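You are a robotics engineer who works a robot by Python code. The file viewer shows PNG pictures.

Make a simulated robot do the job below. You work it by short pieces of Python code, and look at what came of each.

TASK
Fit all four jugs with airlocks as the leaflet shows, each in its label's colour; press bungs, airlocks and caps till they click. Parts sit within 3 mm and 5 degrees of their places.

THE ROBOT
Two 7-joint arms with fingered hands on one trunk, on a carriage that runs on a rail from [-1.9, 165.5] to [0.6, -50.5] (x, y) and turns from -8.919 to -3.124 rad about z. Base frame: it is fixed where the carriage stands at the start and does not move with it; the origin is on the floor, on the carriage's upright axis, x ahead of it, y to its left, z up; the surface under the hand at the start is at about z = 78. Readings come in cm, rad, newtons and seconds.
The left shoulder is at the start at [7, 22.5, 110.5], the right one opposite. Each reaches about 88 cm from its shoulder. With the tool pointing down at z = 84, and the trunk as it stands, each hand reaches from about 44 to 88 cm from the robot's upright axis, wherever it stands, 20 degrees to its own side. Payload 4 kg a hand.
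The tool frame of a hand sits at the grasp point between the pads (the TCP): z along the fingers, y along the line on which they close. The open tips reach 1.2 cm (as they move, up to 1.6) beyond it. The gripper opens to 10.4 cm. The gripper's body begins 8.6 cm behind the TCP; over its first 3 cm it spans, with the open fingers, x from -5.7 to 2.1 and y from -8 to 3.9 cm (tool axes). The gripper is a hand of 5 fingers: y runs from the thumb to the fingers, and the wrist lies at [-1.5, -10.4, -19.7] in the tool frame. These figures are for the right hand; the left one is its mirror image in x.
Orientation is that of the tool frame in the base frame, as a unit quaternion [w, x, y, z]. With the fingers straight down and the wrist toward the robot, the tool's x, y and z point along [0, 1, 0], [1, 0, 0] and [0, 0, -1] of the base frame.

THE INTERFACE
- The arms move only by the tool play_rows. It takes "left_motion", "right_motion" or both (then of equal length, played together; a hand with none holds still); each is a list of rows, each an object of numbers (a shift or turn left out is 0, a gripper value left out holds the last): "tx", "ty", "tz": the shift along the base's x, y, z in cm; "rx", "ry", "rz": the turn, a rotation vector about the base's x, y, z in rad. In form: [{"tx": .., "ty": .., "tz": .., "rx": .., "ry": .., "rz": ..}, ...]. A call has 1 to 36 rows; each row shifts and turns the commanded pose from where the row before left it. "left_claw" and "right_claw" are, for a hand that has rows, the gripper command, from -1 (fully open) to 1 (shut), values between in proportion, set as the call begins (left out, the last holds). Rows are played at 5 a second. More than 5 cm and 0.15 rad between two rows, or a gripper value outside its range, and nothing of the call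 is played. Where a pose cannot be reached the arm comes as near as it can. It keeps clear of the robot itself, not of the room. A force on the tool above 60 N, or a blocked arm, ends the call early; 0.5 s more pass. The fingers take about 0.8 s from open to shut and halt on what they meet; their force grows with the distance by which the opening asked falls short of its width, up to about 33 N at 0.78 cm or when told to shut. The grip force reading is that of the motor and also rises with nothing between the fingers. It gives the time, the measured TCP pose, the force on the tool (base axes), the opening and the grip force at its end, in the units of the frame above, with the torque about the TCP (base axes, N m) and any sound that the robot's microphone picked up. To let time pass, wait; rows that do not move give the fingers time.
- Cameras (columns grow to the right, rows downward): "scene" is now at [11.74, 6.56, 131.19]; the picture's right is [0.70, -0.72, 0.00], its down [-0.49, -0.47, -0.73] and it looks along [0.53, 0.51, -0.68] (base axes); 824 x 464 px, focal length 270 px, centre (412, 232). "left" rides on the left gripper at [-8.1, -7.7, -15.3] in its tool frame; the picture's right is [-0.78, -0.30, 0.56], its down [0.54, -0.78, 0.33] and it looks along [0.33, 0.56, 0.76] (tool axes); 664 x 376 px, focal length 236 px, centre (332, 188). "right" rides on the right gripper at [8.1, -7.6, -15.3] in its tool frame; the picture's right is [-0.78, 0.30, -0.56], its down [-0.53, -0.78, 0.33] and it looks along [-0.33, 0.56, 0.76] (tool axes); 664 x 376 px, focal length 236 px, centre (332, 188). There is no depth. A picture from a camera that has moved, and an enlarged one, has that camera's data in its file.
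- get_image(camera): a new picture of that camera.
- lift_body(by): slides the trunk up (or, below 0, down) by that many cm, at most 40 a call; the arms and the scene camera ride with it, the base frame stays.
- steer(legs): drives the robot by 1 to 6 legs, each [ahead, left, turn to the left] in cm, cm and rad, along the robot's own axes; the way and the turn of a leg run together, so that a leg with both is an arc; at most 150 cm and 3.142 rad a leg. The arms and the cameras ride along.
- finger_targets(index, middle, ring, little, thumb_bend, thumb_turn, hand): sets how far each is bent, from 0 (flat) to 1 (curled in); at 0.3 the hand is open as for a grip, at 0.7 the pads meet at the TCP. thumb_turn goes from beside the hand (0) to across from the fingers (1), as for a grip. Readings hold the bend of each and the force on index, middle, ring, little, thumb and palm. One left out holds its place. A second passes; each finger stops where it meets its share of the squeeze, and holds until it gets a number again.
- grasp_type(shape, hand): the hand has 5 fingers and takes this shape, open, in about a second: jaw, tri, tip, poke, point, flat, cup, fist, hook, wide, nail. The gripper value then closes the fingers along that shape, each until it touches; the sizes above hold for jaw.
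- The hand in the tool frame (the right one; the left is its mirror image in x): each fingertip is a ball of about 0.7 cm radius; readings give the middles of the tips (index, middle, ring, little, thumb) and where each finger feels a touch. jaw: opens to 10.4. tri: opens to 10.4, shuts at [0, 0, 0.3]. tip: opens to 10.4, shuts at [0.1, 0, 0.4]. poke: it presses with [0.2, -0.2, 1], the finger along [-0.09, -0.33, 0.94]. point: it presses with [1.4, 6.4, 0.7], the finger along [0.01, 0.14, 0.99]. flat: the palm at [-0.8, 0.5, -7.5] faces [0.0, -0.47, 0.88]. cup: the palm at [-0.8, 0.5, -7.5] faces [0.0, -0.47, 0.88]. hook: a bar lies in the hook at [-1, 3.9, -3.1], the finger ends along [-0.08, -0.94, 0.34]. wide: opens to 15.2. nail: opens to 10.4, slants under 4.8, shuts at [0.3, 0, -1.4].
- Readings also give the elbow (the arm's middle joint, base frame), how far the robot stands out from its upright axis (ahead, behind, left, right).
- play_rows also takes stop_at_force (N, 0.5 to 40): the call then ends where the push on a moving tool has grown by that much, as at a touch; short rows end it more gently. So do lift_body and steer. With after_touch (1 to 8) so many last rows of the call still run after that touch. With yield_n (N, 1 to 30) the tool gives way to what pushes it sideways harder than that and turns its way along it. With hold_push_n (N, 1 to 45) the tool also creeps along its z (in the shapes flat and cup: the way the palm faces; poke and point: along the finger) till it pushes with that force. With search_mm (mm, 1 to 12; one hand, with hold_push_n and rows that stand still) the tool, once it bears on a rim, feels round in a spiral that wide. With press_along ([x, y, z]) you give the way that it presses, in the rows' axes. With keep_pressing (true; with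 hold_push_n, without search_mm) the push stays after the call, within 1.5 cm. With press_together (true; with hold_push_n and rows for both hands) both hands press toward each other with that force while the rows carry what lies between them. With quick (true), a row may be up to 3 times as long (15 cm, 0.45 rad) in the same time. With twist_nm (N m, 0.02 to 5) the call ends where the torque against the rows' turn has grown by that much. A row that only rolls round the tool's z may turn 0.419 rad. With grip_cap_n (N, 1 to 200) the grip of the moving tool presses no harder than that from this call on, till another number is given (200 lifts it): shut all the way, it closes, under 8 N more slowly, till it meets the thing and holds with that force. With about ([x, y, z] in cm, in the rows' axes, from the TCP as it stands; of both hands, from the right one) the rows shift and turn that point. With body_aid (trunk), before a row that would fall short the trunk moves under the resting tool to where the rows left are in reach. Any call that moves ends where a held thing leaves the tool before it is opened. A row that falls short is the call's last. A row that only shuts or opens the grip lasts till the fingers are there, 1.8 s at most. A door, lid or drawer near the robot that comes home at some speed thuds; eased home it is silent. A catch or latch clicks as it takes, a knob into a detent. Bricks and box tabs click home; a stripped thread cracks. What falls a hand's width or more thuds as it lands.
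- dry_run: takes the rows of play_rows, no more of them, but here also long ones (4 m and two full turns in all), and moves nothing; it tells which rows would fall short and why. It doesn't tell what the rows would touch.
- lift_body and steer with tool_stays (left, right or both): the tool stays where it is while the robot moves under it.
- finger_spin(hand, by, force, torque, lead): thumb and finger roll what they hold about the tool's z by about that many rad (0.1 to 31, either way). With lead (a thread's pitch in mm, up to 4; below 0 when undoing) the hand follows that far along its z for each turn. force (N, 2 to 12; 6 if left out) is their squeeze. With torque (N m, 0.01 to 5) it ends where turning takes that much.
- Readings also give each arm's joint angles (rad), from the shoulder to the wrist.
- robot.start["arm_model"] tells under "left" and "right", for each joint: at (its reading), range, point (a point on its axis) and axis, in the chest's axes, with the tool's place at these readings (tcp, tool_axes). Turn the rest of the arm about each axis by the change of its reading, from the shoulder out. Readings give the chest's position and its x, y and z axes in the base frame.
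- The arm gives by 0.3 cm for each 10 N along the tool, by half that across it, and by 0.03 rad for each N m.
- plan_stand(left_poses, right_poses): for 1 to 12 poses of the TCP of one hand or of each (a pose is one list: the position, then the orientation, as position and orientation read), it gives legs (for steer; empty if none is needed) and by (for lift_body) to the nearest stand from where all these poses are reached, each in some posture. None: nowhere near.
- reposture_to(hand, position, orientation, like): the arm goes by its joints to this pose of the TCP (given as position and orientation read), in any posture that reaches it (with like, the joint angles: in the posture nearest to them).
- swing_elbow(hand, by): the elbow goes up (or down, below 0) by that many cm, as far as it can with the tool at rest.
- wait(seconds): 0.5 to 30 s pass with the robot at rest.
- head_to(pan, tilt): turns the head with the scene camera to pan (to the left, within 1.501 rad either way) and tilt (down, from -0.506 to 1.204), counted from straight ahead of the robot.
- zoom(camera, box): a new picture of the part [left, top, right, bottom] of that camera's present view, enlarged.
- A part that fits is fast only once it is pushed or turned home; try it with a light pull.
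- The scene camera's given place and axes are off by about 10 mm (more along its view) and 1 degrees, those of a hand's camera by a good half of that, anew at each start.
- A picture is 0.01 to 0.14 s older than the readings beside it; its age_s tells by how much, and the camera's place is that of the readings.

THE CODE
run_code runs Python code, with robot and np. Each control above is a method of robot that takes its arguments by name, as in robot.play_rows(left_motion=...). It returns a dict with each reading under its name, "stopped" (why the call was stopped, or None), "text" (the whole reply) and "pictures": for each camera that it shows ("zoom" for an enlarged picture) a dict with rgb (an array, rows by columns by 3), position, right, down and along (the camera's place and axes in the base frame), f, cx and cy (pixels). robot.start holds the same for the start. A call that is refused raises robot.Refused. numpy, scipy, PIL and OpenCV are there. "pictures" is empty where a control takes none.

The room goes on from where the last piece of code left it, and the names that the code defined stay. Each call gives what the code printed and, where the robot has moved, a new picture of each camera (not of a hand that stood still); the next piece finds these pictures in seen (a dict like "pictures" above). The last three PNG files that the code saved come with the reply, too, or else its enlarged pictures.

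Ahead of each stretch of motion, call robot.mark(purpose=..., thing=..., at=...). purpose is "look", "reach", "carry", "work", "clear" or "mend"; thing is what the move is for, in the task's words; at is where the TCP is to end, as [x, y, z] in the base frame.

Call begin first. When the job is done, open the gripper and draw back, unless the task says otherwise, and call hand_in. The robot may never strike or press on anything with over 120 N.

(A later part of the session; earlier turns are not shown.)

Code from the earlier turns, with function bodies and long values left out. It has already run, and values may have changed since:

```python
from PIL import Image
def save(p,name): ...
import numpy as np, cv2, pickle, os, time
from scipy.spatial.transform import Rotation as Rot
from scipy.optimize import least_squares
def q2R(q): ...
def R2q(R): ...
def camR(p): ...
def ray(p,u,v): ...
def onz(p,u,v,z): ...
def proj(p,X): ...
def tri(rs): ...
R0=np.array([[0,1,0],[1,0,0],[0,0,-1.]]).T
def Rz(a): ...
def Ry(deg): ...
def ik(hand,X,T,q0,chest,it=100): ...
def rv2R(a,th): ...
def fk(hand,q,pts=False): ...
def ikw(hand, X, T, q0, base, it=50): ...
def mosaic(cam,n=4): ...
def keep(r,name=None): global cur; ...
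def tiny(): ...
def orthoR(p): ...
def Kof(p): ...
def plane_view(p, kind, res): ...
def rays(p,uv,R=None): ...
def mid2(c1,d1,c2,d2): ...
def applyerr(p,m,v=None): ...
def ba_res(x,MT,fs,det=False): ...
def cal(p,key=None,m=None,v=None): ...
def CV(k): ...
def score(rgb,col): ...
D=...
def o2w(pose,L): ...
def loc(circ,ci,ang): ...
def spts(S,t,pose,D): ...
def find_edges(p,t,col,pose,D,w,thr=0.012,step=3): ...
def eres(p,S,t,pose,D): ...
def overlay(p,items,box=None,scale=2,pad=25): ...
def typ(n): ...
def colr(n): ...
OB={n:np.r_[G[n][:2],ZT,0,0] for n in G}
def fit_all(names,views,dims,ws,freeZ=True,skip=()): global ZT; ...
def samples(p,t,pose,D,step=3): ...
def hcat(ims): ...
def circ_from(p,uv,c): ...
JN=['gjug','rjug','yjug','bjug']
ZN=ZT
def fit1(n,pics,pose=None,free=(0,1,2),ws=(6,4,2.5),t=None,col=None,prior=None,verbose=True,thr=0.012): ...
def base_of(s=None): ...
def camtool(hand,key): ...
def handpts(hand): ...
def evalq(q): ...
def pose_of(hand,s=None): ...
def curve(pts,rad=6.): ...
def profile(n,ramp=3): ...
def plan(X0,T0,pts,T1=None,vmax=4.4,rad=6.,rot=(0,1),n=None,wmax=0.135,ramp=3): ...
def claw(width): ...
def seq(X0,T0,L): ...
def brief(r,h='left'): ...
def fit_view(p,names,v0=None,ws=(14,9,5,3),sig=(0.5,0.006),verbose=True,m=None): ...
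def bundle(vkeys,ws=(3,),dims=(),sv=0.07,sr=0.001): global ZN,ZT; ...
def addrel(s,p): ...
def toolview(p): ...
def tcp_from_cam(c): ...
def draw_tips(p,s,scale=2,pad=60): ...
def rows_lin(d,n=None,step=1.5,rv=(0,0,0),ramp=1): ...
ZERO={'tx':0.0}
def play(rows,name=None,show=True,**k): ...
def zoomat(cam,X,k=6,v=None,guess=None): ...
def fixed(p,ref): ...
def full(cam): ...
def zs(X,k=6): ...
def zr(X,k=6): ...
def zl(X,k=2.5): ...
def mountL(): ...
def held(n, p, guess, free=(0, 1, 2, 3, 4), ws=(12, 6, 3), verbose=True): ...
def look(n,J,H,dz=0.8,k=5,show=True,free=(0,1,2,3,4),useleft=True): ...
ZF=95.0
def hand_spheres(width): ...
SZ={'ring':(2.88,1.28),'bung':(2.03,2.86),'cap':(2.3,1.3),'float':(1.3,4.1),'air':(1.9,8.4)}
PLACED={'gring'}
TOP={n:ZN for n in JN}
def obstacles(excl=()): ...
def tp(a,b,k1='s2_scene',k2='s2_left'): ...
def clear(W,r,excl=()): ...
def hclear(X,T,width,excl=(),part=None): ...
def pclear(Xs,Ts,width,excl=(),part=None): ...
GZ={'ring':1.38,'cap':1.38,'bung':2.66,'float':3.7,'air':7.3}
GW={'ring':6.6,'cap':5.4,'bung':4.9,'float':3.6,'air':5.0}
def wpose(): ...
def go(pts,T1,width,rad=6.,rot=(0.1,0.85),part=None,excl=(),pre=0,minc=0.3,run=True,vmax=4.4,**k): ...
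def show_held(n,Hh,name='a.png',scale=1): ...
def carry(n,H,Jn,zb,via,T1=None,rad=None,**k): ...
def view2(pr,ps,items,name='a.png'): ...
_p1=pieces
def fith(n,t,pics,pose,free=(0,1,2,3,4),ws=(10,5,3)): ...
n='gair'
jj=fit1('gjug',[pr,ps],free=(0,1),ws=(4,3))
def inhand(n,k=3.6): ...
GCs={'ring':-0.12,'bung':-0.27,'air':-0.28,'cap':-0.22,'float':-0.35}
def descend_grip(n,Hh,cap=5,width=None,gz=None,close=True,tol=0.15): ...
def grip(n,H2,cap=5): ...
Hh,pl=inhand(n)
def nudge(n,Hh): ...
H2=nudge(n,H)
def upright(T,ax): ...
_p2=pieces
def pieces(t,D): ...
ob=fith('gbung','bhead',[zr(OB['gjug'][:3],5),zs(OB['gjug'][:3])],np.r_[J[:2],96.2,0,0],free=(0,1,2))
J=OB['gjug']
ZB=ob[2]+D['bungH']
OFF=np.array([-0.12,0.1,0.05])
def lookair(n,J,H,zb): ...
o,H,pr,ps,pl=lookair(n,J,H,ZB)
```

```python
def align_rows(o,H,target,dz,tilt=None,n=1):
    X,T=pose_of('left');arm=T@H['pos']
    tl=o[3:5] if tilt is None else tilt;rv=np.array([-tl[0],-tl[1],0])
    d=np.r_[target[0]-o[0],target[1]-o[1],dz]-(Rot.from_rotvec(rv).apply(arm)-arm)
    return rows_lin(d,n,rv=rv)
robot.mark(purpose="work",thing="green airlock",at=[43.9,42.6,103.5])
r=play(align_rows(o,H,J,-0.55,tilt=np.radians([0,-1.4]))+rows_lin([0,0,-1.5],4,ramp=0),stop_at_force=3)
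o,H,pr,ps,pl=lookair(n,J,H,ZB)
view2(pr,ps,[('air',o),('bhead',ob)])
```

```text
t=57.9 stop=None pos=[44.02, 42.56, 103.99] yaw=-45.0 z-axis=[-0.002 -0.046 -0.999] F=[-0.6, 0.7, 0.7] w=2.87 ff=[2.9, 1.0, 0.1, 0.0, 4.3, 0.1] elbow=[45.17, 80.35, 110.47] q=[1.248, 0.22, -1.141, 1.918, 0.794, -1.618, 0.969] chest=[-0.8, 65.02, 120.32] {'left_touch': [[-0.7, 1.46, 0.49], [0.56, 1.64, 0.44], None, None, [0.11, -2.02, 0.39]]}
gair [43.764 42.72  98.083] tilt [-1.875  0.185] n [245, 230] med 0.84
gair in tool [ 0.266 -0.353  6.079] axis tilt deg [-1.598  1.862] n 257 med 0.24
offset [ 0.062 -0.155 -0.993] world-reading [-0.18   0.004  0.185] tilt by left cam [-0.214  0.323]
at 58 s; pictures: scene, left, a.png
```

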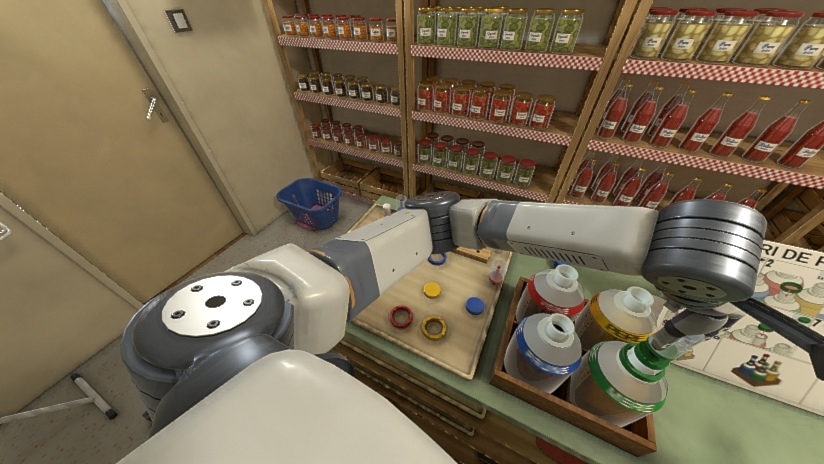

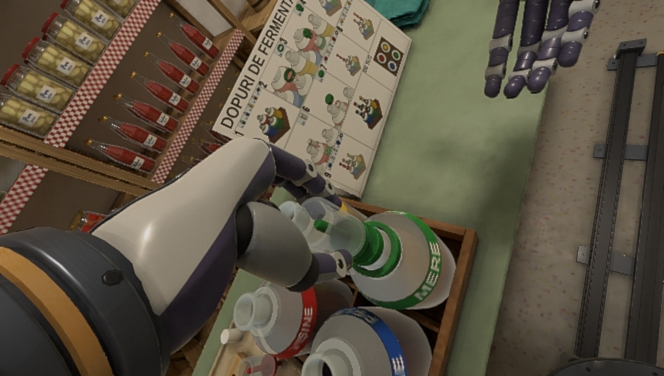

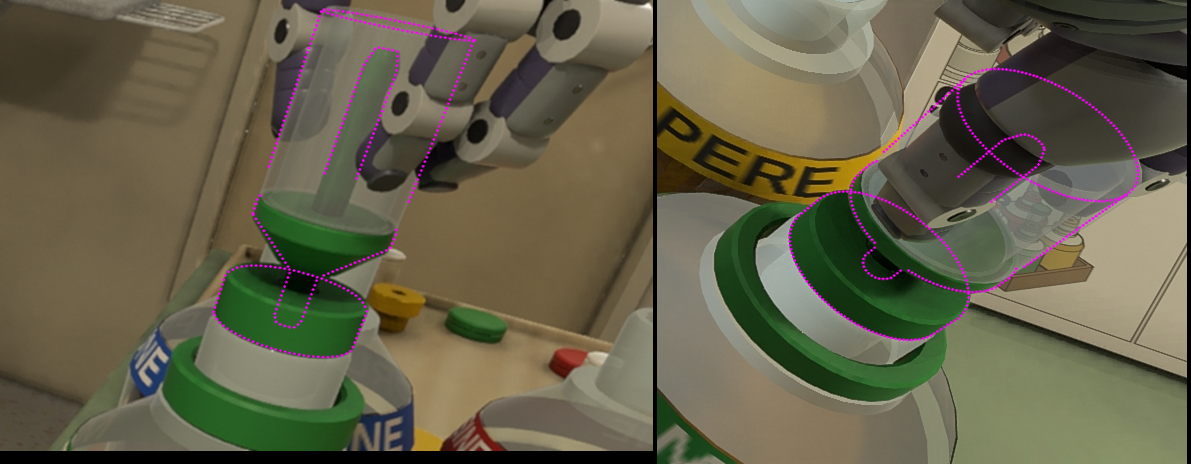

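```python
r=play([ZERO]+rows_lin([0,0,-1.55],6,ramp=0)+[ZERO,ZERO],left_claw=1,grip_cap_n=16,stop_at_force=18)
o,H,pr,ps,pl=lookair(n,J,H,ZB)
view2(pr,ps,[('air',o),('bhead',ob)])
```

```text
t=59.9 stop=None pos=[43.89, 42.7, 103.16] yaw=-45.1 z-axis=[ 0.001 -0.049 -0.999] F=[-1.4, 0.4, 12.5] w=2.75 ff=[10.2, 6.9, 0.0, 0.1, 18.7, 0.0] elbow=[45.04, 80.48, 109.7] q=[1.229, 0.227, -1.152, 1.922, 0.773, -1.6, 0.969] chest=[-0.86, 65.22, 120.19] {'left_mean force': [-1.65, 0.66, 12.8], 'left_touch': [[-0.79, 1.42, 0.45], [0.62, 1.54, 0.29], None, None, [0.0, -2.02, 0.29]], 'heard': 'snap'}
gair [43.89  42.651 97.281] tilt [-1.751 -0.391] n [221, 216] med 0.68
gair in tool [ 0.304 -0.356  5.912] axis tilt deg [-2.049  2.039] n 244 med 0.24
offset [ 0.188 -0.224 -1.794] world-reading [ 0.03  -0.223  0.049] tilt by left cam [ 0.061 -0.068]
at 60 s; pictures: scene, left, a.png
```

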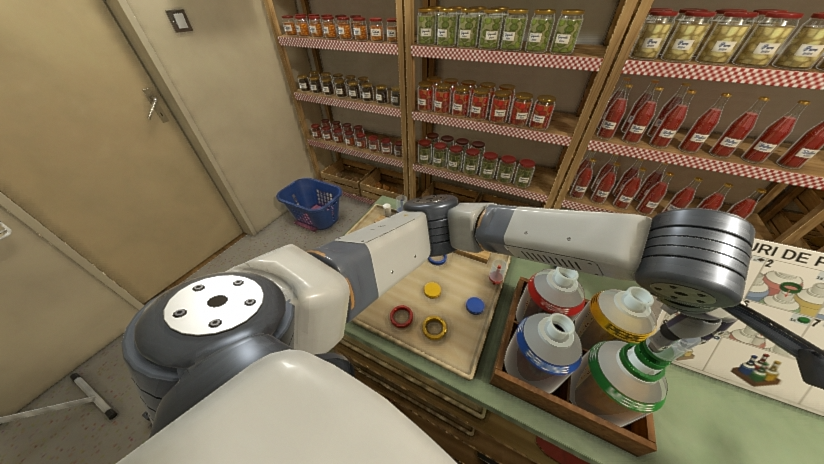

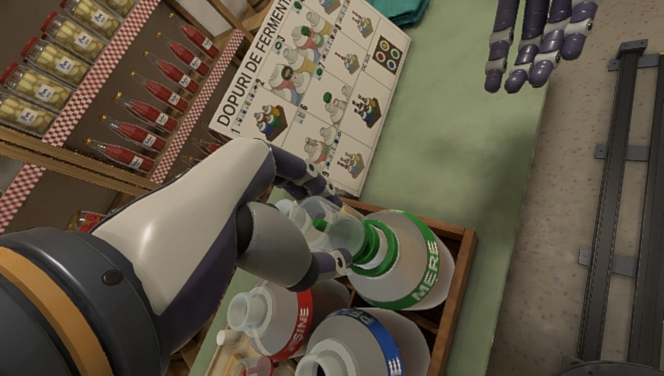

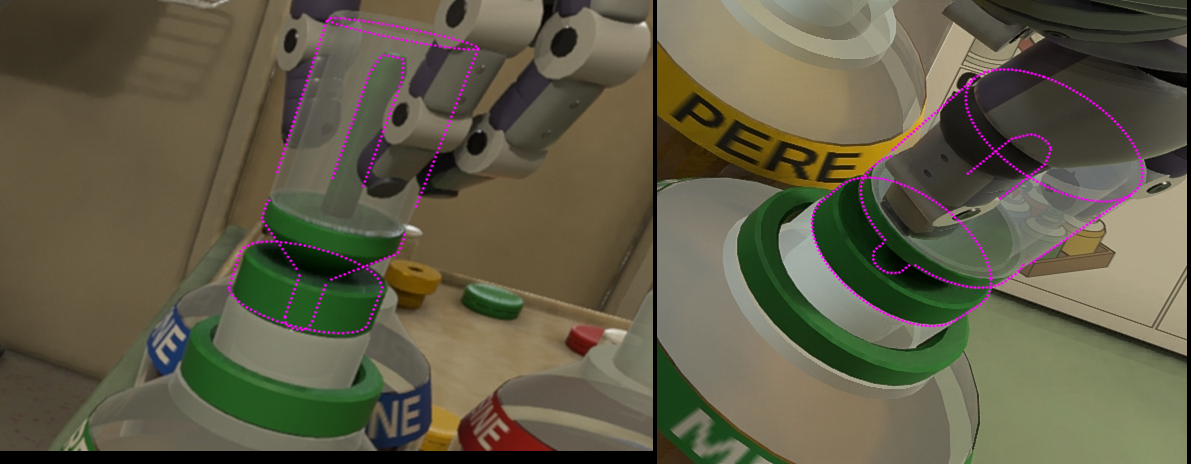

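```python
def pull(extra=3.5,c=0.062):
    f=cur.get('left_mean force',cur['left_wrist_force'])[2]
    return play(rows_lin([0,0,(f+extra)*c],3,ramp=0)+[ZERO,ZERO],stop_at_force=min(40,f+extra+4))
r=pull()
o,H,pr,ps,pl=lookair(n,J,H,ZB);tiny()
```

```text
t=61.1 stop=None pos=[43.94, 42.66, 103.42] yaw=-45.1 z-axis=[-0.002 -0.042 -0.999] F=[-2.2, 1.7, -2.3] w=2.64 ff=[9.4, 5.4, 0.1, 0.0, 16.8, 0.0] elbow=[45.14, 80.27, 109.69] q=[1.234, 0.222, -1.148, 1.918, 0.784, -1.611, 0.967] chest=[-0.75, 65.03, 120.28] {'left_mean force': [-2.82, 0.78, -2.78], 'left_touch': [[-0.78, 1.56, 0.41], [0.59, 1.63, 0.3], None, None, [0.0, -2.0, 0.28]]}
gair [43.746 42.86  97.412] tilt [-0.14   0.131] n [221, 242] med 0.53
gair in tool [ 0.273 -0.321  6.08 ] axis tilt deg [-1.846  1.572] n 242 med 0.22
offset [ 0.044 -0.015 -1.663] world-reading [-0.147  0.036  0.084] tilt by left cam [ 0.012 -0.076]
at 61 s; pictures: scene, t.png
```

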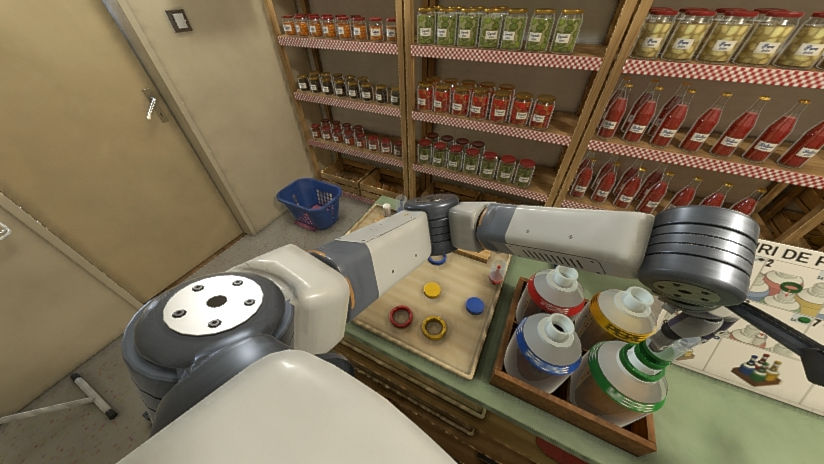

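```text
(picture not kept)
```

```python
GZ['float']=4.02;GW['float']=3.8;TOP['gjug']=105.85;ZA=97.41
robot.mark(purpose="clear",thing="green airlock",at=[43.9,42.7,109])
r=play([ZERO],left_claw=claw(5.2),show=False)
def reach(n,yaw,via,thing,width,h=2.2,excl=(),rad=[3,10,4],**k):
    t=typ(n);T1=Ry(yaw);Pg=OB[n][:3]+[0,0,GZ[t]]-T1@np.array([0,GCs[t],0]);X0,_=wpose()
    robot.mark(purpose="reach",thing=thing,at=[*map(float,Pg)])
    r=go(via(X0,Pg)+[Pg+[0,0,h]],T1,width,rad=rad,excl=excl,**k)
    return inhand(n)[0]
n='f2'
Hh=reach(n,0,lambda X0,P:[[*X0[:2],110.5],[50,68,106],[P[0],P[1],93]],'float for the green jug',5.2,rad=[2.5,10,4],rot=(0.15,0.85))
show_held(n,Hh)
pr=zr([*J[:2],102],4);ps=zs([*J[:2],102],5);oa=fit1('gair',[pr,ps],pose=np.r_[J[:2],ZA,0,0],free=(0,1,2,3,4),ws=(6,3));view2(pr,ps,[('air',oa)],'b.png')
```

```text
rows 21 clearance (-0.12, 'gjugtop/12', 0) every row is in reach
Traceback (most recent call last):
  File "code54", line 11, in <module>
    Hh=reach(n,0,lambda X0,P:[[*X0[:2],110.5],[50,68,106],[P[0],P[1],93]],'float for the green jug',5.2,rad=[2.5,10,4],rot=(0.15,0.85))
  File "code54", line 8, in reach
    r=go(via(X0,Pg)+[Pg+[0,0,h]],T1,width,rad=rad,excl=excl,**k)
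  File "code39", line 11, in go
    assert c[0]>=minc and d.startswith('every'),'not played'
           ^^^^^^^^^^^^^^^^^^^^^^^^^^^^^^^^^^^^
AssertionError: not played
at 63 s; pictures: scene, left
```

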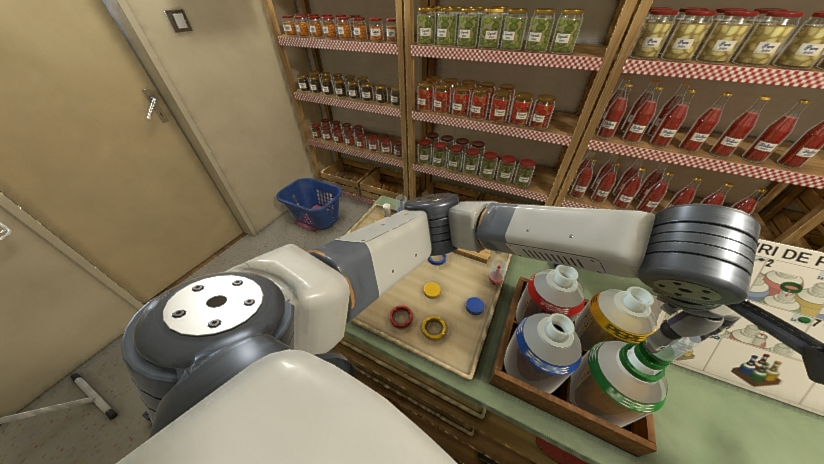

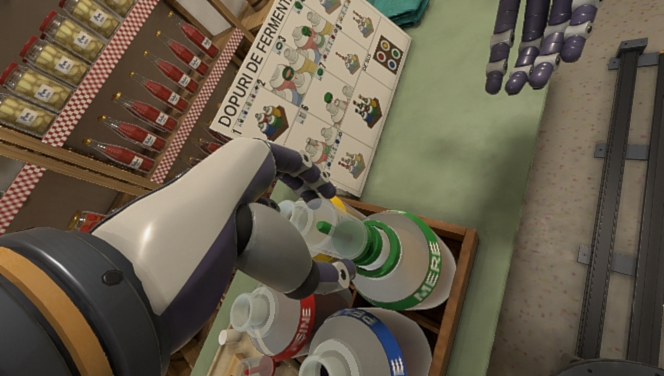

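```python
TOPR={n:2.03 for n in JN};TOPR['gjug']=1.9
def obstacles(excl=()):
    C=[]
    for n in OB:
        if n in excl or n in PLACED: continue
        if typ(n)=='jug':
            x,y=OB[n][:2]
            C+=[(n,x,y,5.8,78,ZN-6.5),(n,x,y,5.1,78,ZN-5.0),(n,x,y,4.0,78,ZN-3.8),(n,x,y,2.95,78,ZF+1.3),(n+'top',x,y,TOPR[n],78,TOP[n])]
        else: C.append((n,*OB[n][:2],SZ[typ(n)][0],OB[n][2],OB[n][2]+SZ[typ(n)][1]))
    return C
Hh=reach(n,0,lambda X0,P:[[*X0[:2],110.5],[50,68,106],[P[0],P[1],93]],'float for the green jug',5.2,rad=[2.5,10,4],rot=(0.15,0.85),minc=0.2)
show_held(n,Hh)
pr=zr([*J[:2],102],4);ps=zs([*J[:2],102],5);oa=fit1('gair',[pr,ps],pose=np.r_[J[:2],ZA,0,0],free=(0,1,2,3,4),ws=(6,3));view2(pr,ps,[('air',oa)],'b.png')
```

```text
rows 21 clearance (0.28, 'gjugtop/12', 0) every row is in reach
t=67.4 stop=None pos=[63.25, 102.01, 84.91] yaw=-0.2 z-axis=[ 0.001  0.001 -1.   ] F=[-0.8, -0.6, 0.3] w=5.21 ff=[0.0, 0.0, 0.0, 0.0, 0.0, 0.1] elbow=[25.86, 115.92, 117.0] q=[0.609, 1.496, -1.023, 1.684, 0.96, -0.642, 0.81] chest=[-0.63, 65.08, 120.05] 
f2 in tool [ 0.258 -0.321  6.402] raw [ 0.259 -0.321  6.403]  world-reading [-0.229  0.003  0.051]
gair [43.729 42.847 97.512] tilt [-0.199 -0.097] n [290, 349] med 0.4
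at 67 s; pictures: scene, left, a.png, b.png
```

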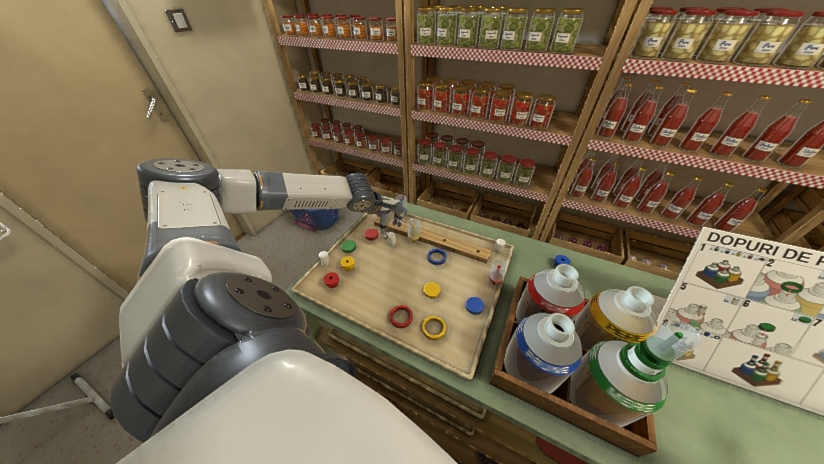

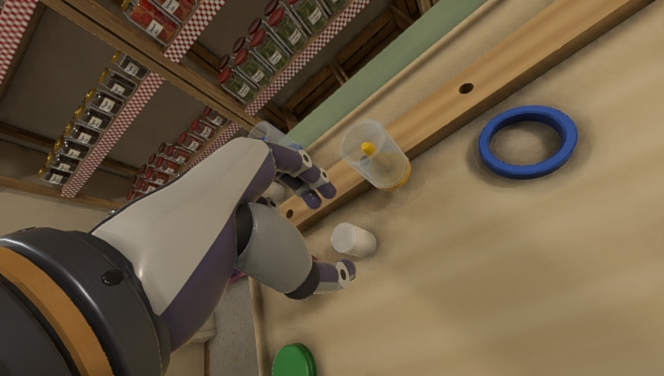

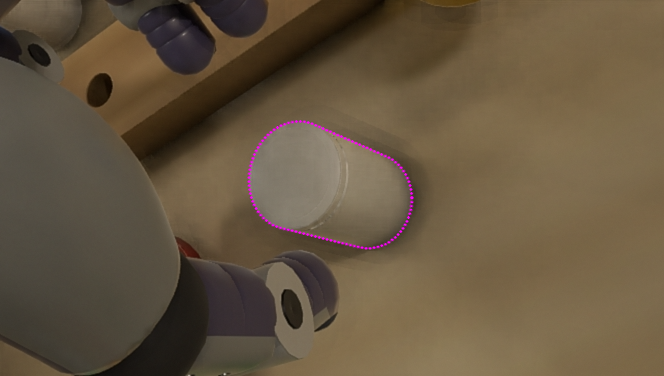

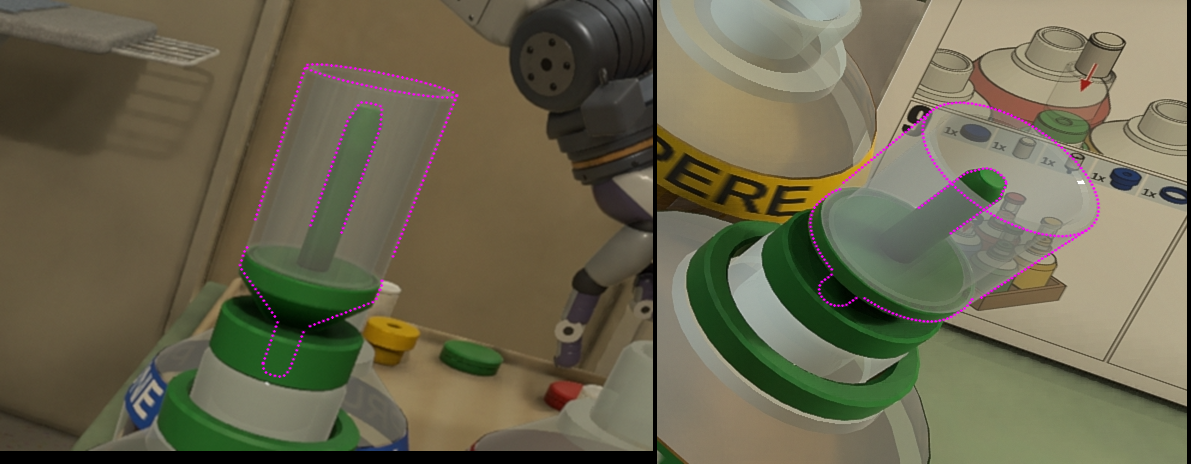

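```python
ZA=97.46;GCs['float']=-0.3;GCs['air']=-0.2
def pick(n,Hh,cap=4,tol=0.16):
    t=typ(n);X,T=pose_of('left');G_=np.array([0,GCs[t],GZ[t]]);d=T@(Hh['pos']-G_)
    r=play(rows_lin(d,3 if abs(d[2])<3 else 4),left_claw=claw(GW[t]),show=False)
    H2,pl=inhand(n)
    bad=lambda H2:np.abs(H2['pos'][:2]-G_[:2]).max()>tol or abs(H2['pos'][2]-G_[2])>(0.1 if t in('ring','cap') else 0.3)
    if bad(H2) and max(r['left_finger forces'])<0.6:
        print('nudge');H2=nudge(n,H2)
    if bad(H2) or max(cur['left_finger forces'])>0.6:
        brief(cur);print('NOT CLOSED');return H2
    return grip(n,H2,cap)
H=pick(n,Hh,tol=0.22);show_held(n,H)
```

```text
f2 in tool [-0.076 -0.267  3.95 ] raw [-0.046 -0.238  4.012]  world-reading [-0.229  0.001  0.1  ]
t=69.9 stop=None pos=[63.18, 102.34, 82.39] yaw=-0.2 z-axis=[ 0.001  0.001 -1.   ] F=[0.0, -0.3, 0.5] w=1.88 ff=[0.1, 0.1, 0.0, 0.0, 0.2, 0.0] elbow=[26.2, 115.38, 115.99] q=[0.581, 1.461, -1.038, 1.641, 0.918, -0.6, 0.831] chest=[-0.63, 65.08, 120.05] {'left_mean force': [0.13, 0.3, 0.28]}
[[-0.95, 1.7, 0.44], [0.86, 1.19, 0.37], [2.5, -0.63, -5.47], [3.61, -0.82, -6.09], [-0.04, -2.0, 0.35]]
f2 in tool [-0.402 -0.162  3.9  ] axis tilt deg [-0.022 -0.009] n 138 med 0.15
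at 70 s; pictures: scene, left, a.png
```

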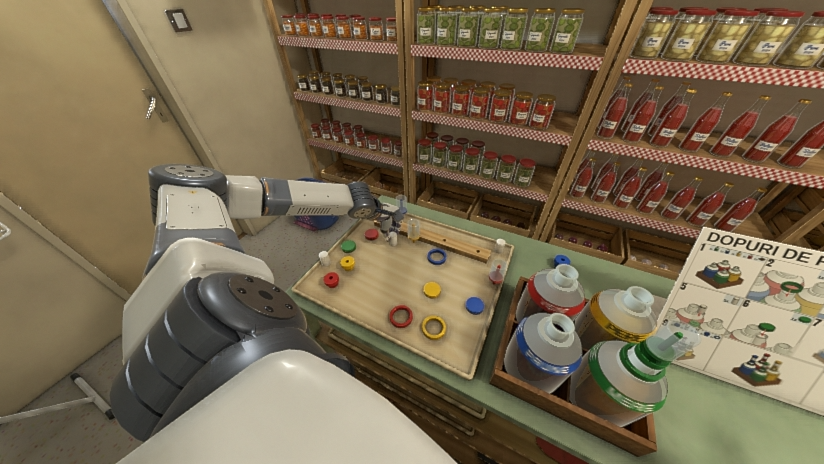

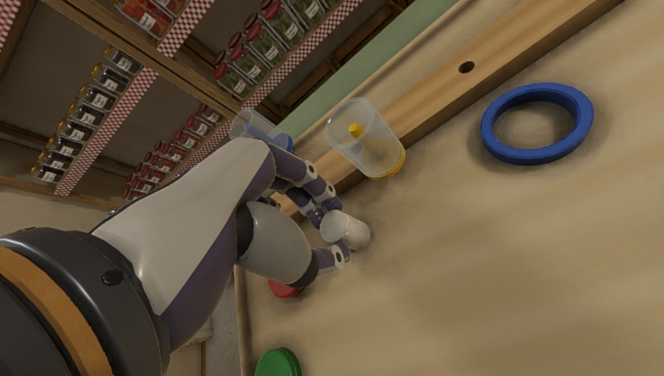

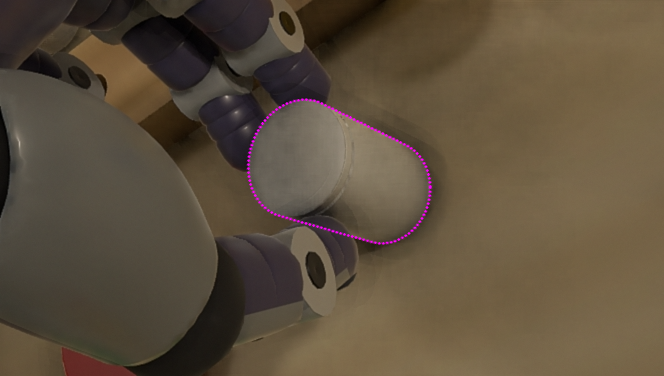

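```python
r=keep(robot.wait(seconds=0.5));brief(r);print(r['left_fingertips'],r['left_finger_force'])
pl=zl(OB[n][:3]+[0,0,2],3.6);H=held(n,pl,(H['pos'],[0,0]));show_held(n,H)
```

```text
t=70.4 stop=None pos=[63.18, 102.34, 82.39] yaw=-0.2 z-axis=[ 0.001  0.001 -1.   ] F=[0.2, -0.1, -0.6] w=1.66 ff=[3.1, 0.5, 0.0, 0.0, 3.6, 0.0] elbow=[26.2, 115.38, 115.99] q=[0.581, 1.461, -1.038, 1.641, 0.918, -0.6, 0.831] chest=[-0.64, 65.08, 120.05] {'left_mean force': [-0.12, -0.27, 0.37], 'left_touch': [[-0.82, 1.07, 0.41], [0.65, 0.75, 0.35], None, None, [-0.08, -1.34, 0.23]]}
[[-0.92, 1.58, 0.45], [0.9, 1.15, 0.3], [2.48, -0.68, -5.85], [3.58, -0.74, -6.46], [0.08, -1.75, 0.33]] 3.8
f2 in tool [-0.279 -0.168  3.905] axis tilt deg [-1.01   1.269] n 134 med 0.13
at 70 s; pictures: scene, a.png
```

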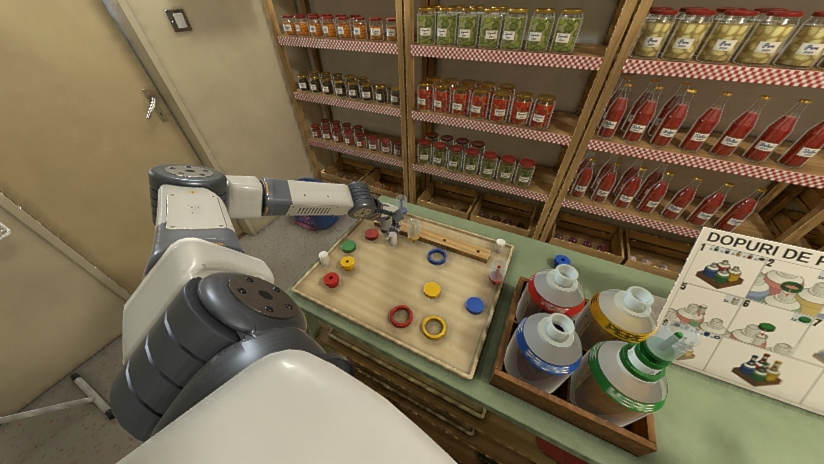

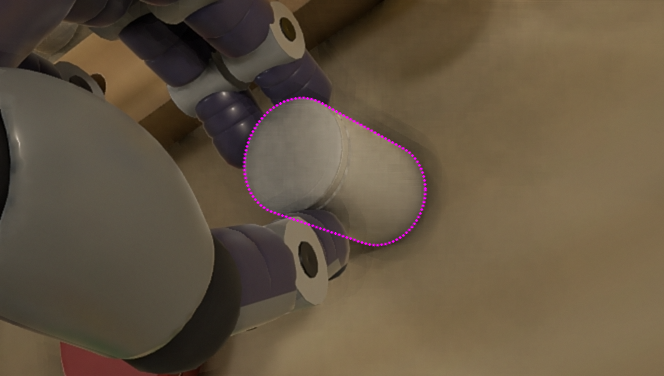

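```python
robot.mark(purpose="carry",thing="float for the green jug",at=[43.9,42.7,107.3])
ZR=ZA+8.4
r=carry(n,H,'gjug',ZR+0.8,lambda X0,t:[[*X0[:2],95],[51,68,109],[t[0]+0.3,t[1]+1,112.5]],T1=upright(Ry(-45),H['ax']),rad=[5,10,2.5],rot=(0.18,0.85),excl=[n])
def lookp(n,J,H,zb,kr=5):
    XL,TL=wpose();P=XL+TL@H['pos'];ax=TL@H['ax'];g=np.r_[P,-ax[1],ax[0]];t=typ(n)
    pr=zr(P+[0,0,0.3],kr);ps=zs(P+[0,0,0.3],6);pl=zl(P+[0,0,0.5],3.2);addrel(cur,pl)
    H2=held(n,pl,(H['pos'],H['o'][3:]));X,T=wpose();ax=T@H2['ax'];g=np.r_[X+T@H2['pos'],-ax[1],ax[0]]
    o=fit1(n,[pr,ps],pose=g,free=(0,1,2,3,4),ws=(10,5,3),prior=[3,3,3,150,150])
    print('offset',o[:3]-[*J[:2],zb],'by arm',g[:3]-[*J[:2],zb],'tilt by left cam',np.degrees(g[3:]))
    return o,H2,pr,ps,pl
o,H,pr,ps,pl=lookp(n,J,H,ZR)
view2(pr,ps,[('float',o),('air',oa)])
def relview(pl,H,t,o,items,name='b.png'):
    # place the left camera in the world from the held part's measured pose
    X,T=pose_of('left');Xw=o[:3]-T@H['pos'];c,R=mountL();q=dict(pl);q['position']=Xw+T@c;q['right'],q['down'],q['along']=(T@R).T
    Image.fromarray(overlay(q,[(t,o)]+items,box=[0,0,664,376],scale=1.2)).save(name);return q
q=relview(pl,H,'float',o,[('air',oa)])
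```

```text
rows 21 clearance (0.78, 'gjugtop/38', 20) every row is in reach
t=75.1 stop=None pos=[44.05, 42.89, 110.46] yaw=-44.7 z-axis=[ 0.001 -0.028 -1.   ] F=[0.2, 0.5, 0.4] w=1.55 ff=[3.7, 0.6, 0.1, 0.0, 4.0, 0.0] elbow=[45.9, 79.8, 117.19] q=[1.443, 0.22, -1.15, 1.878, 0.972, -1.641, 1.007] chest=[-0.84, 65.17, 120.57] {'left_touch': [[-0.79, 1.12, 0.4], [0.46, 0.61, 0.34], None, None, [-0.16, -1.27, 0.13]]}
f2 in tool [-0.314 -0.241  3.782] axis tilt deg [-2.275  0.454] n 95 med 0.13
f2 [ 43.583  42.699 106.821] tilt [0.875 0.557] n [125, 40] med 0.12
offset [-0.12  -0.176  0.961] by arm [-0.162 -0.044  0.871] tilt by left cam [ 0.341 -1.323]
at 75 s; pictures: scene, left, a.png, b.png
```

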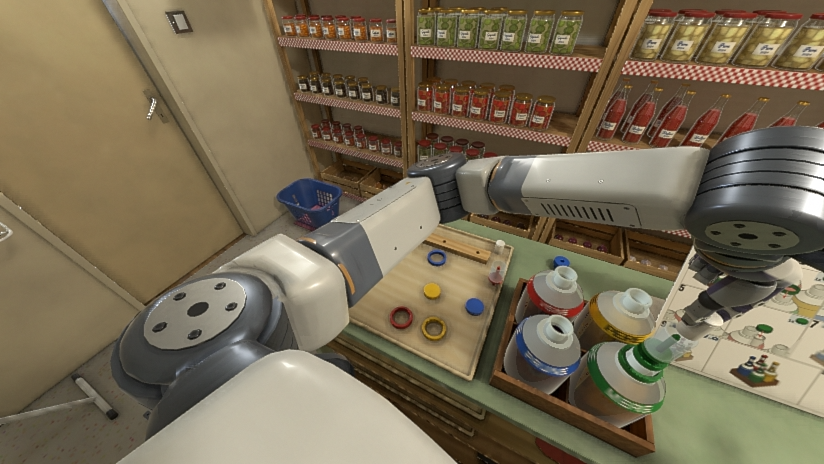

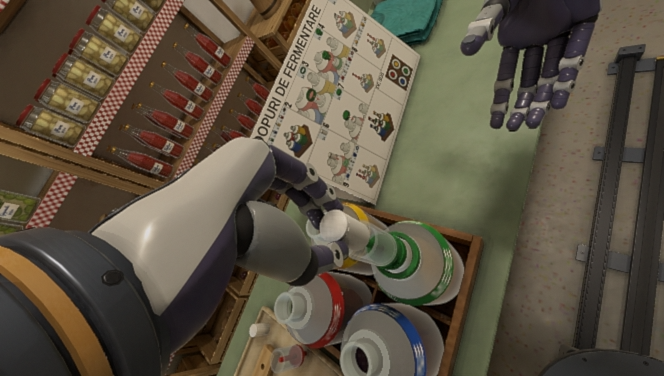

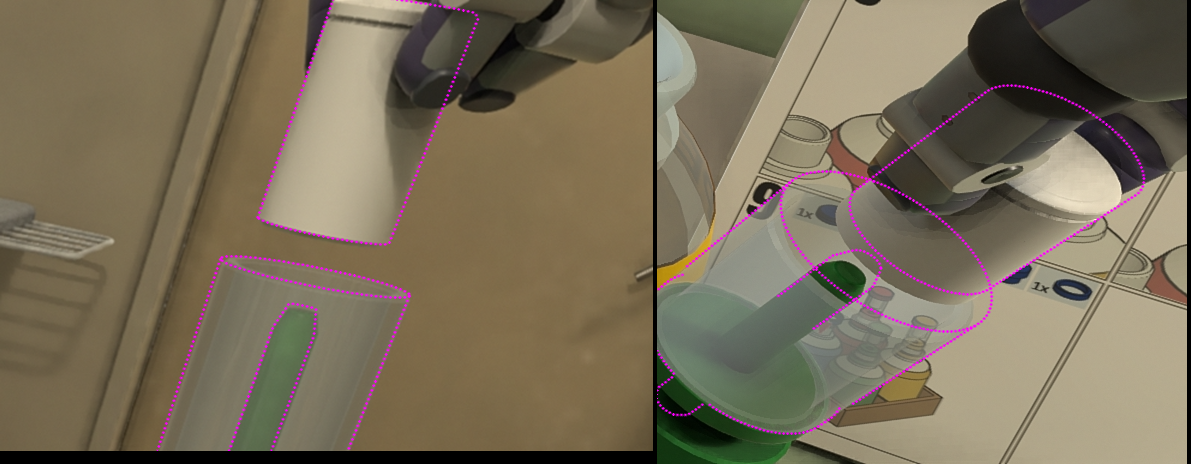

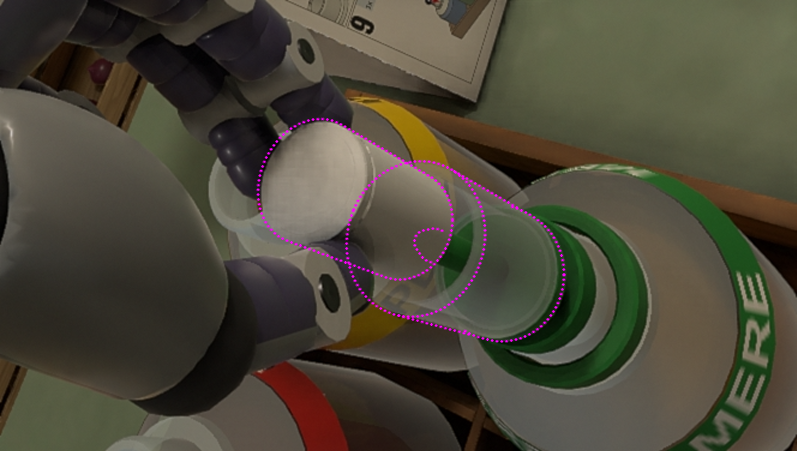

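```python
def fit_cam(p,items,ws=(12,6,3),sig=(0.12,0.002)):
    v=np.r_[OFF,0,0,0];v0=v.copy()
    for w in ws:
        c=cal(p,v=v);E=[(t,po,find_edges(c,t,col,po,D,w,step=4)) for t,col,po in items];E=[(S,spts(S,t,po,D)) for t,po,S in E if len(S)>10]
        X=np.vstack([e[1] for e in E]);S=np.vstack([e[0] for e in E])
        f=lambda v:np.r_[((proj(cal(p,v=v),X)-S[:,6:8])*S[:,8:10]).sum(1),(v-v0)[:3]/sig[0]*1.0,v[3:]/sig[1]*1.0]
        rho=lambda z,k=len(S),c_=max(0.6,w/5)**2:np.array([np.r_[c_*np.log1p(z[:k]/c_),z[k:]*3],np.r_[1/(1+z[:k]/c_),np.full(len(z)-k,3.)],np.r_[-1/c_/(1+z[:k]/c_)**2,np.zeros(len(z)-k)]])
        s=least_squares(f,v,loss=rho,x_scale=[1,1,1,.02,.02,.02]);v=s.x
    print('left cam corr',v[:3],np.degrees(v[3:]),'med',round(float(np.median(np.abs(s.fun))),2),len(S))
    return cal(p,v=v)
def look3(n,J,H,zb,items,kr=5):
    XL,TL=wpose();P=XL+TL@H['pos'];t=typ(n)
    pr=zr(P+[0,0,0.5],kr);ps=zs(P+[0,0,0.3],6);pl=zl(P+[0,0,-1.5],2.6);addrel(cur,pl)
    H2=held(n,pl,(H['pos'],H['o'][3:]));pc=fit_cam(pl,items);X,T=tcp_from_cam(pc);ax=T@H2['ax'];g=np.r_[X+T@H2['pos'],-ax[1],ax[0]]
    o=fit1(n,[pr,ps,pc],pose=g,free=(0,1,2,3,4),ws=(10,5,3),prior=[2,2,2,30,30])
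    print('offset',o[:3]-[*J[:2],zb],'left cam only',g[:3]-[*J[:2],zb],np.degrees(g[3:]))
    it=[(t,o)]+[(a,c) for a,b,c in items if a!='jug']
    Image.fromarray(hcat([overlay(pr,it,box=[100,0,564,376],scale=1)[::-1,::-1],overlay(ps,it,box=[190,44,640,420],scale=1),overlay(pc,it,box=[130,0,600,376],scale=1)])).save('a.png')
    return o,H2
oa[2]=ZA
o,H=look3(n,oa,H,ZR,[('air','g',oa),('jug','g',J)])
```

```text
f2 in tool [-0.328 -0.242  3.742] axis tilt deg [-2.321  0.233] n 75 med 0.12
left cam corr [-0.158  0.011 -0.18 ] [ 0.021 -0.025 -0.016] med 0.65 355
f2 [ 43.581  42.697 106.813] tilt [0.192 0.535] n [164, 41, 49] med 0.25
offset [-0.147 -0.151  0.953] left cam only [-0.189 -0.118  0.815] [ 0.159 -1.606]
at 75 s; pictures: a.png
```

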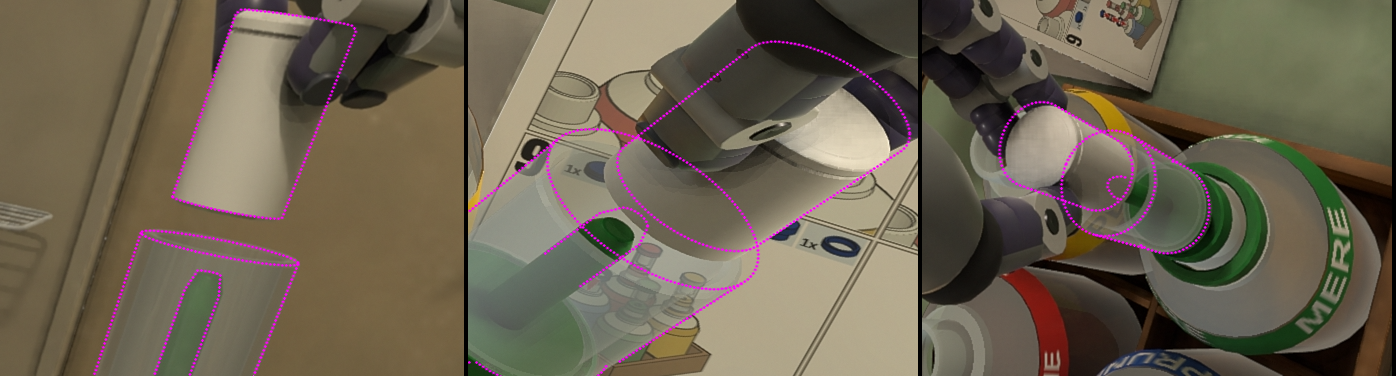

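```python
r=play(rows_lin([0.14,0.12,-0.6],1)+rows_lin([0,0,-2.55],3),stop_at_force=3)
o,H=look3(n,oa,H,ZR,[('air','g',oa),('jug','g',J)])
```

```text
t=76.9 stop=None pos=[44.05, 43.07, 107.26] yaw=-45.1 z-axis=[ 0.003 -0.027 -1.   ] F=[0.3, -1.1, 0.3] w=1.56 ff=[3.7, 0.5, 0.0, 0.1, 4.0, 0.1] elbow=[45.92, 80.76, 114.99] q=[1.382, 0.244, -1.187, 1.911, 0.915, -1.604, 1.019] chest=[-0.83, 65.16, 120.55] {'left_touch': [[-0.77, 1.15, 0.39], [0.48, 0.62, 0.3], None, None, [-0.09, -1.33, 0.19]]}
f2 in tool [-0.585 -0.644  3.702] axis tilt deg [2.706 7.81 ] n 56 med 0.35
left cam corr [-0.004 -0.051 -0.166] [ 0.008 -0.065 -0.026] med 0.83 376
f2 [ 42.977  43.101 103.538] tilt [1.782 8.611] n [48, 16, 56] med 0.67
offset [-0.751  0.254 -2.322] left cam only [-0.646  0.254 -2.385] [1.885 7.24 ]
at 77 s; pictures: scene, left, a.png
```

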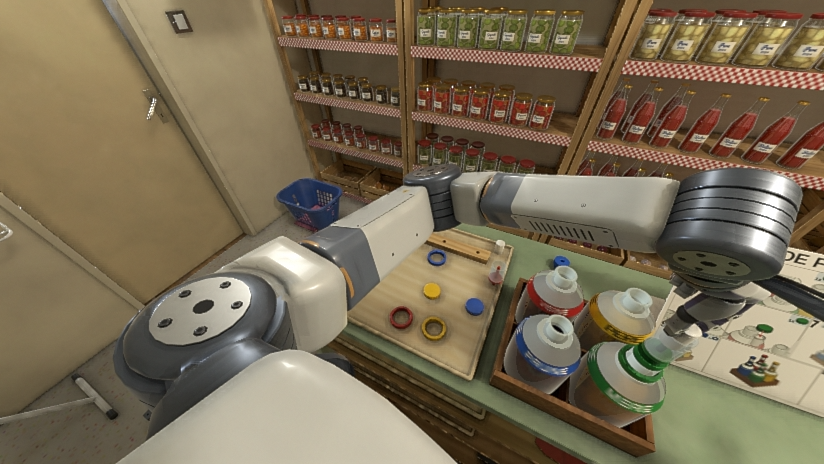

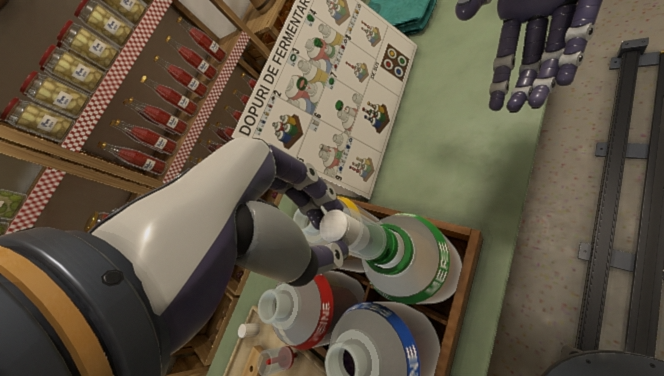

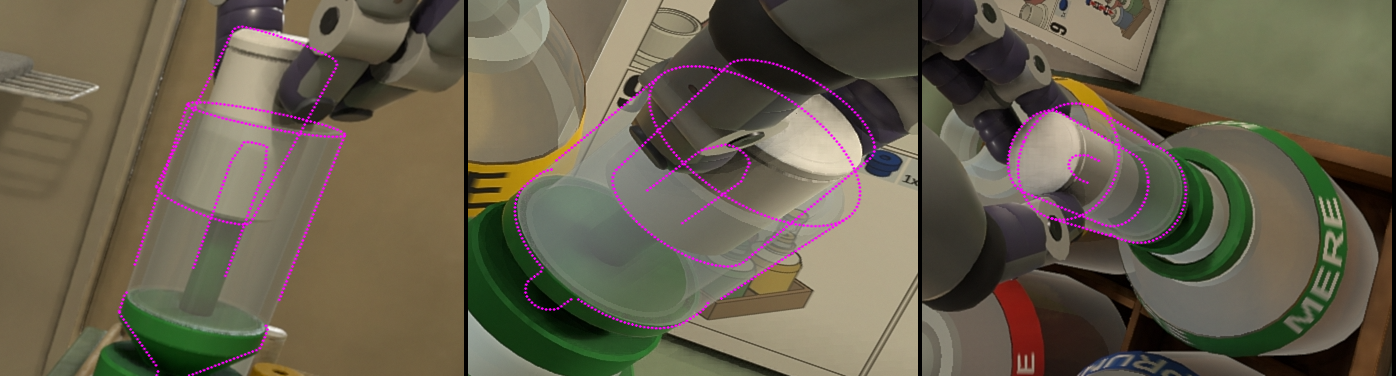

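```python
pr=zr([*J[:2],104.5],6);ps=zs([*J[:2],104.5],6)
o0=np.r_[oa[:2],103.62,0,0]
a=cv2.resize(pr['rgb'][:,150:520],None,fx=2,fy=2,interpolation=cv2.INTER_CUBIC)[::-1,::-1]
Image.fromarray(hcat([a,overlay(pr,[('float',o0)],box=[150,0,520,376],scale=2)[::-1,::-1]])).save('a.png')
Image.fromarray(overlay(ps,[('float',o0)],box=[220,60,620,400],scale=2)).save('b.png')
```

```text
at 77 s; pictures: a.png, b.png
```

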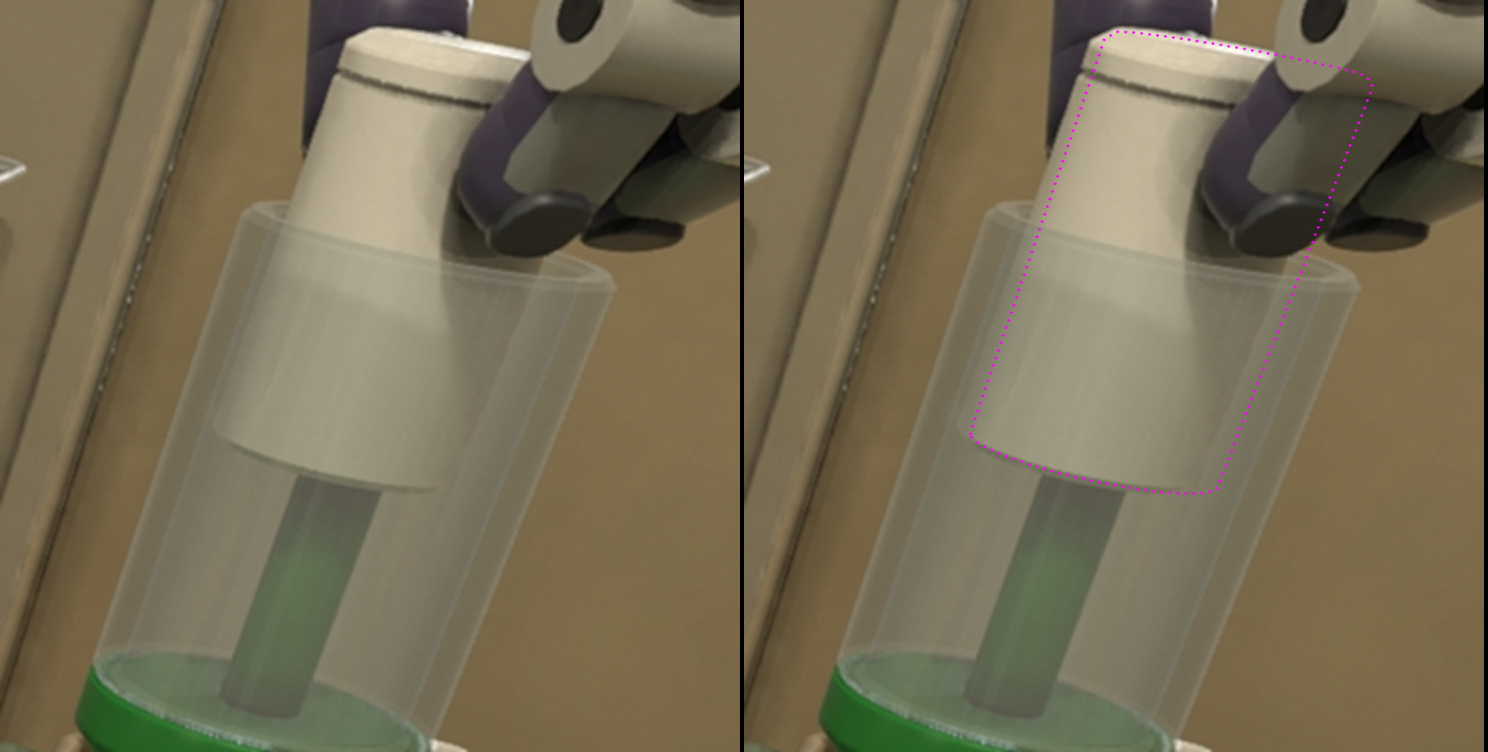

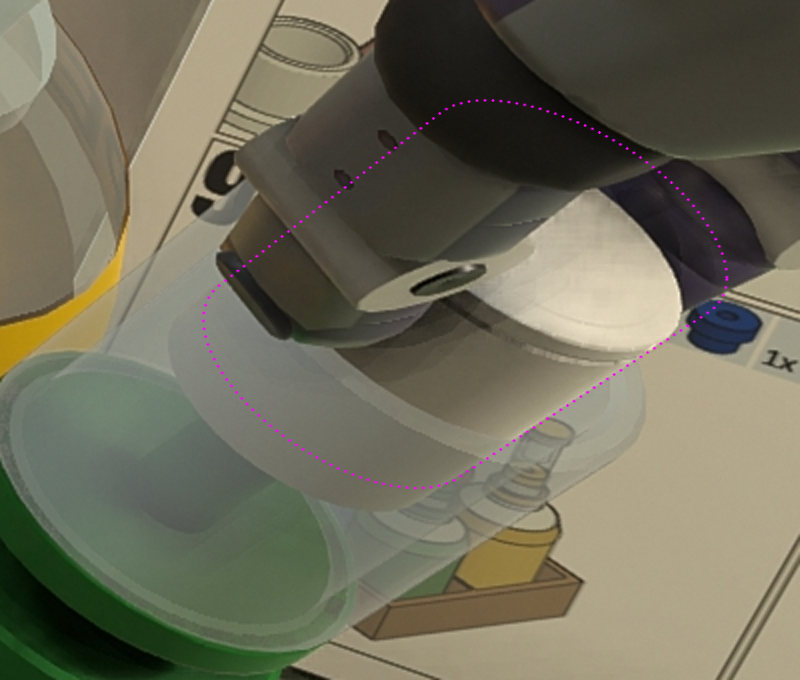

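```python
r=play(rows_lin([0.15,-0.02,-0.03],1))
robot.mark(purpose="clear",thing="float for the green jug",at=[44,43,110])
r=play([ZERO],left_claw=claw(5.4))
pr=zr([*J[:2],103.5],6)
o0=np.r_[oa[:2],101.2,0,0]
a=cv2.resize(pr['rgb'][:,150:520],None,fx=2,fy=2,interpolation=cv2.INTER_CUBIC)[::-1,::-1]
Image.fromarray(hcat([a,overlay(pr,[('float',o0)],box=[150,0,520,376],scale=2)[::-1,::-1]])).save('a.png')
pl=zl([*J[:2],104],5);save(pl,'b.png')
```

```text
t=77.5 stop=None pos=[44.32, 43.1, 107.21] yaw=-45.1 z-axis=[ 0.003 -0.027 -1.   ] F=[-0.7, 0.1, -0.3] w=1.56 ff=[3.7, 0.4, 0.0, 0.0, 4.0, 0.0] elbow=[46.11, 80.85, 115.31] q=[1.382, 0.246, -1.187, 1.906, 0.916, -1.599, 1.012] chest=[-0.83, 65.16, 120.55] {'left_touch': [[-0.76, 1.19, 0.39], [0.56, 0.56, 0.38], None, None, [-0.08, -1.33, 0.21]]}
t=79.2 stop=None pos=[44.31, 43.1, 107.21] yaw=-45.1 z-axis=[ 0.003 -0.027 -1.   ] F=[0.1, -0.1, -0.2] w=5.38 ff=[0.0, 0.1, 0.0, 0.0, 0.1, 0.1] elbow=[46.11, 80.85, 115.31] q=[1.382, 0.246, -1.187, 1.906, 0.916, -1.6, 1.012] chest=[-0.83, 65.16, 120.55] {'left_mean force': [0.09, 0.08, 0.0]}
at 79 s; pictures: scene, left, a.png, b.png
```

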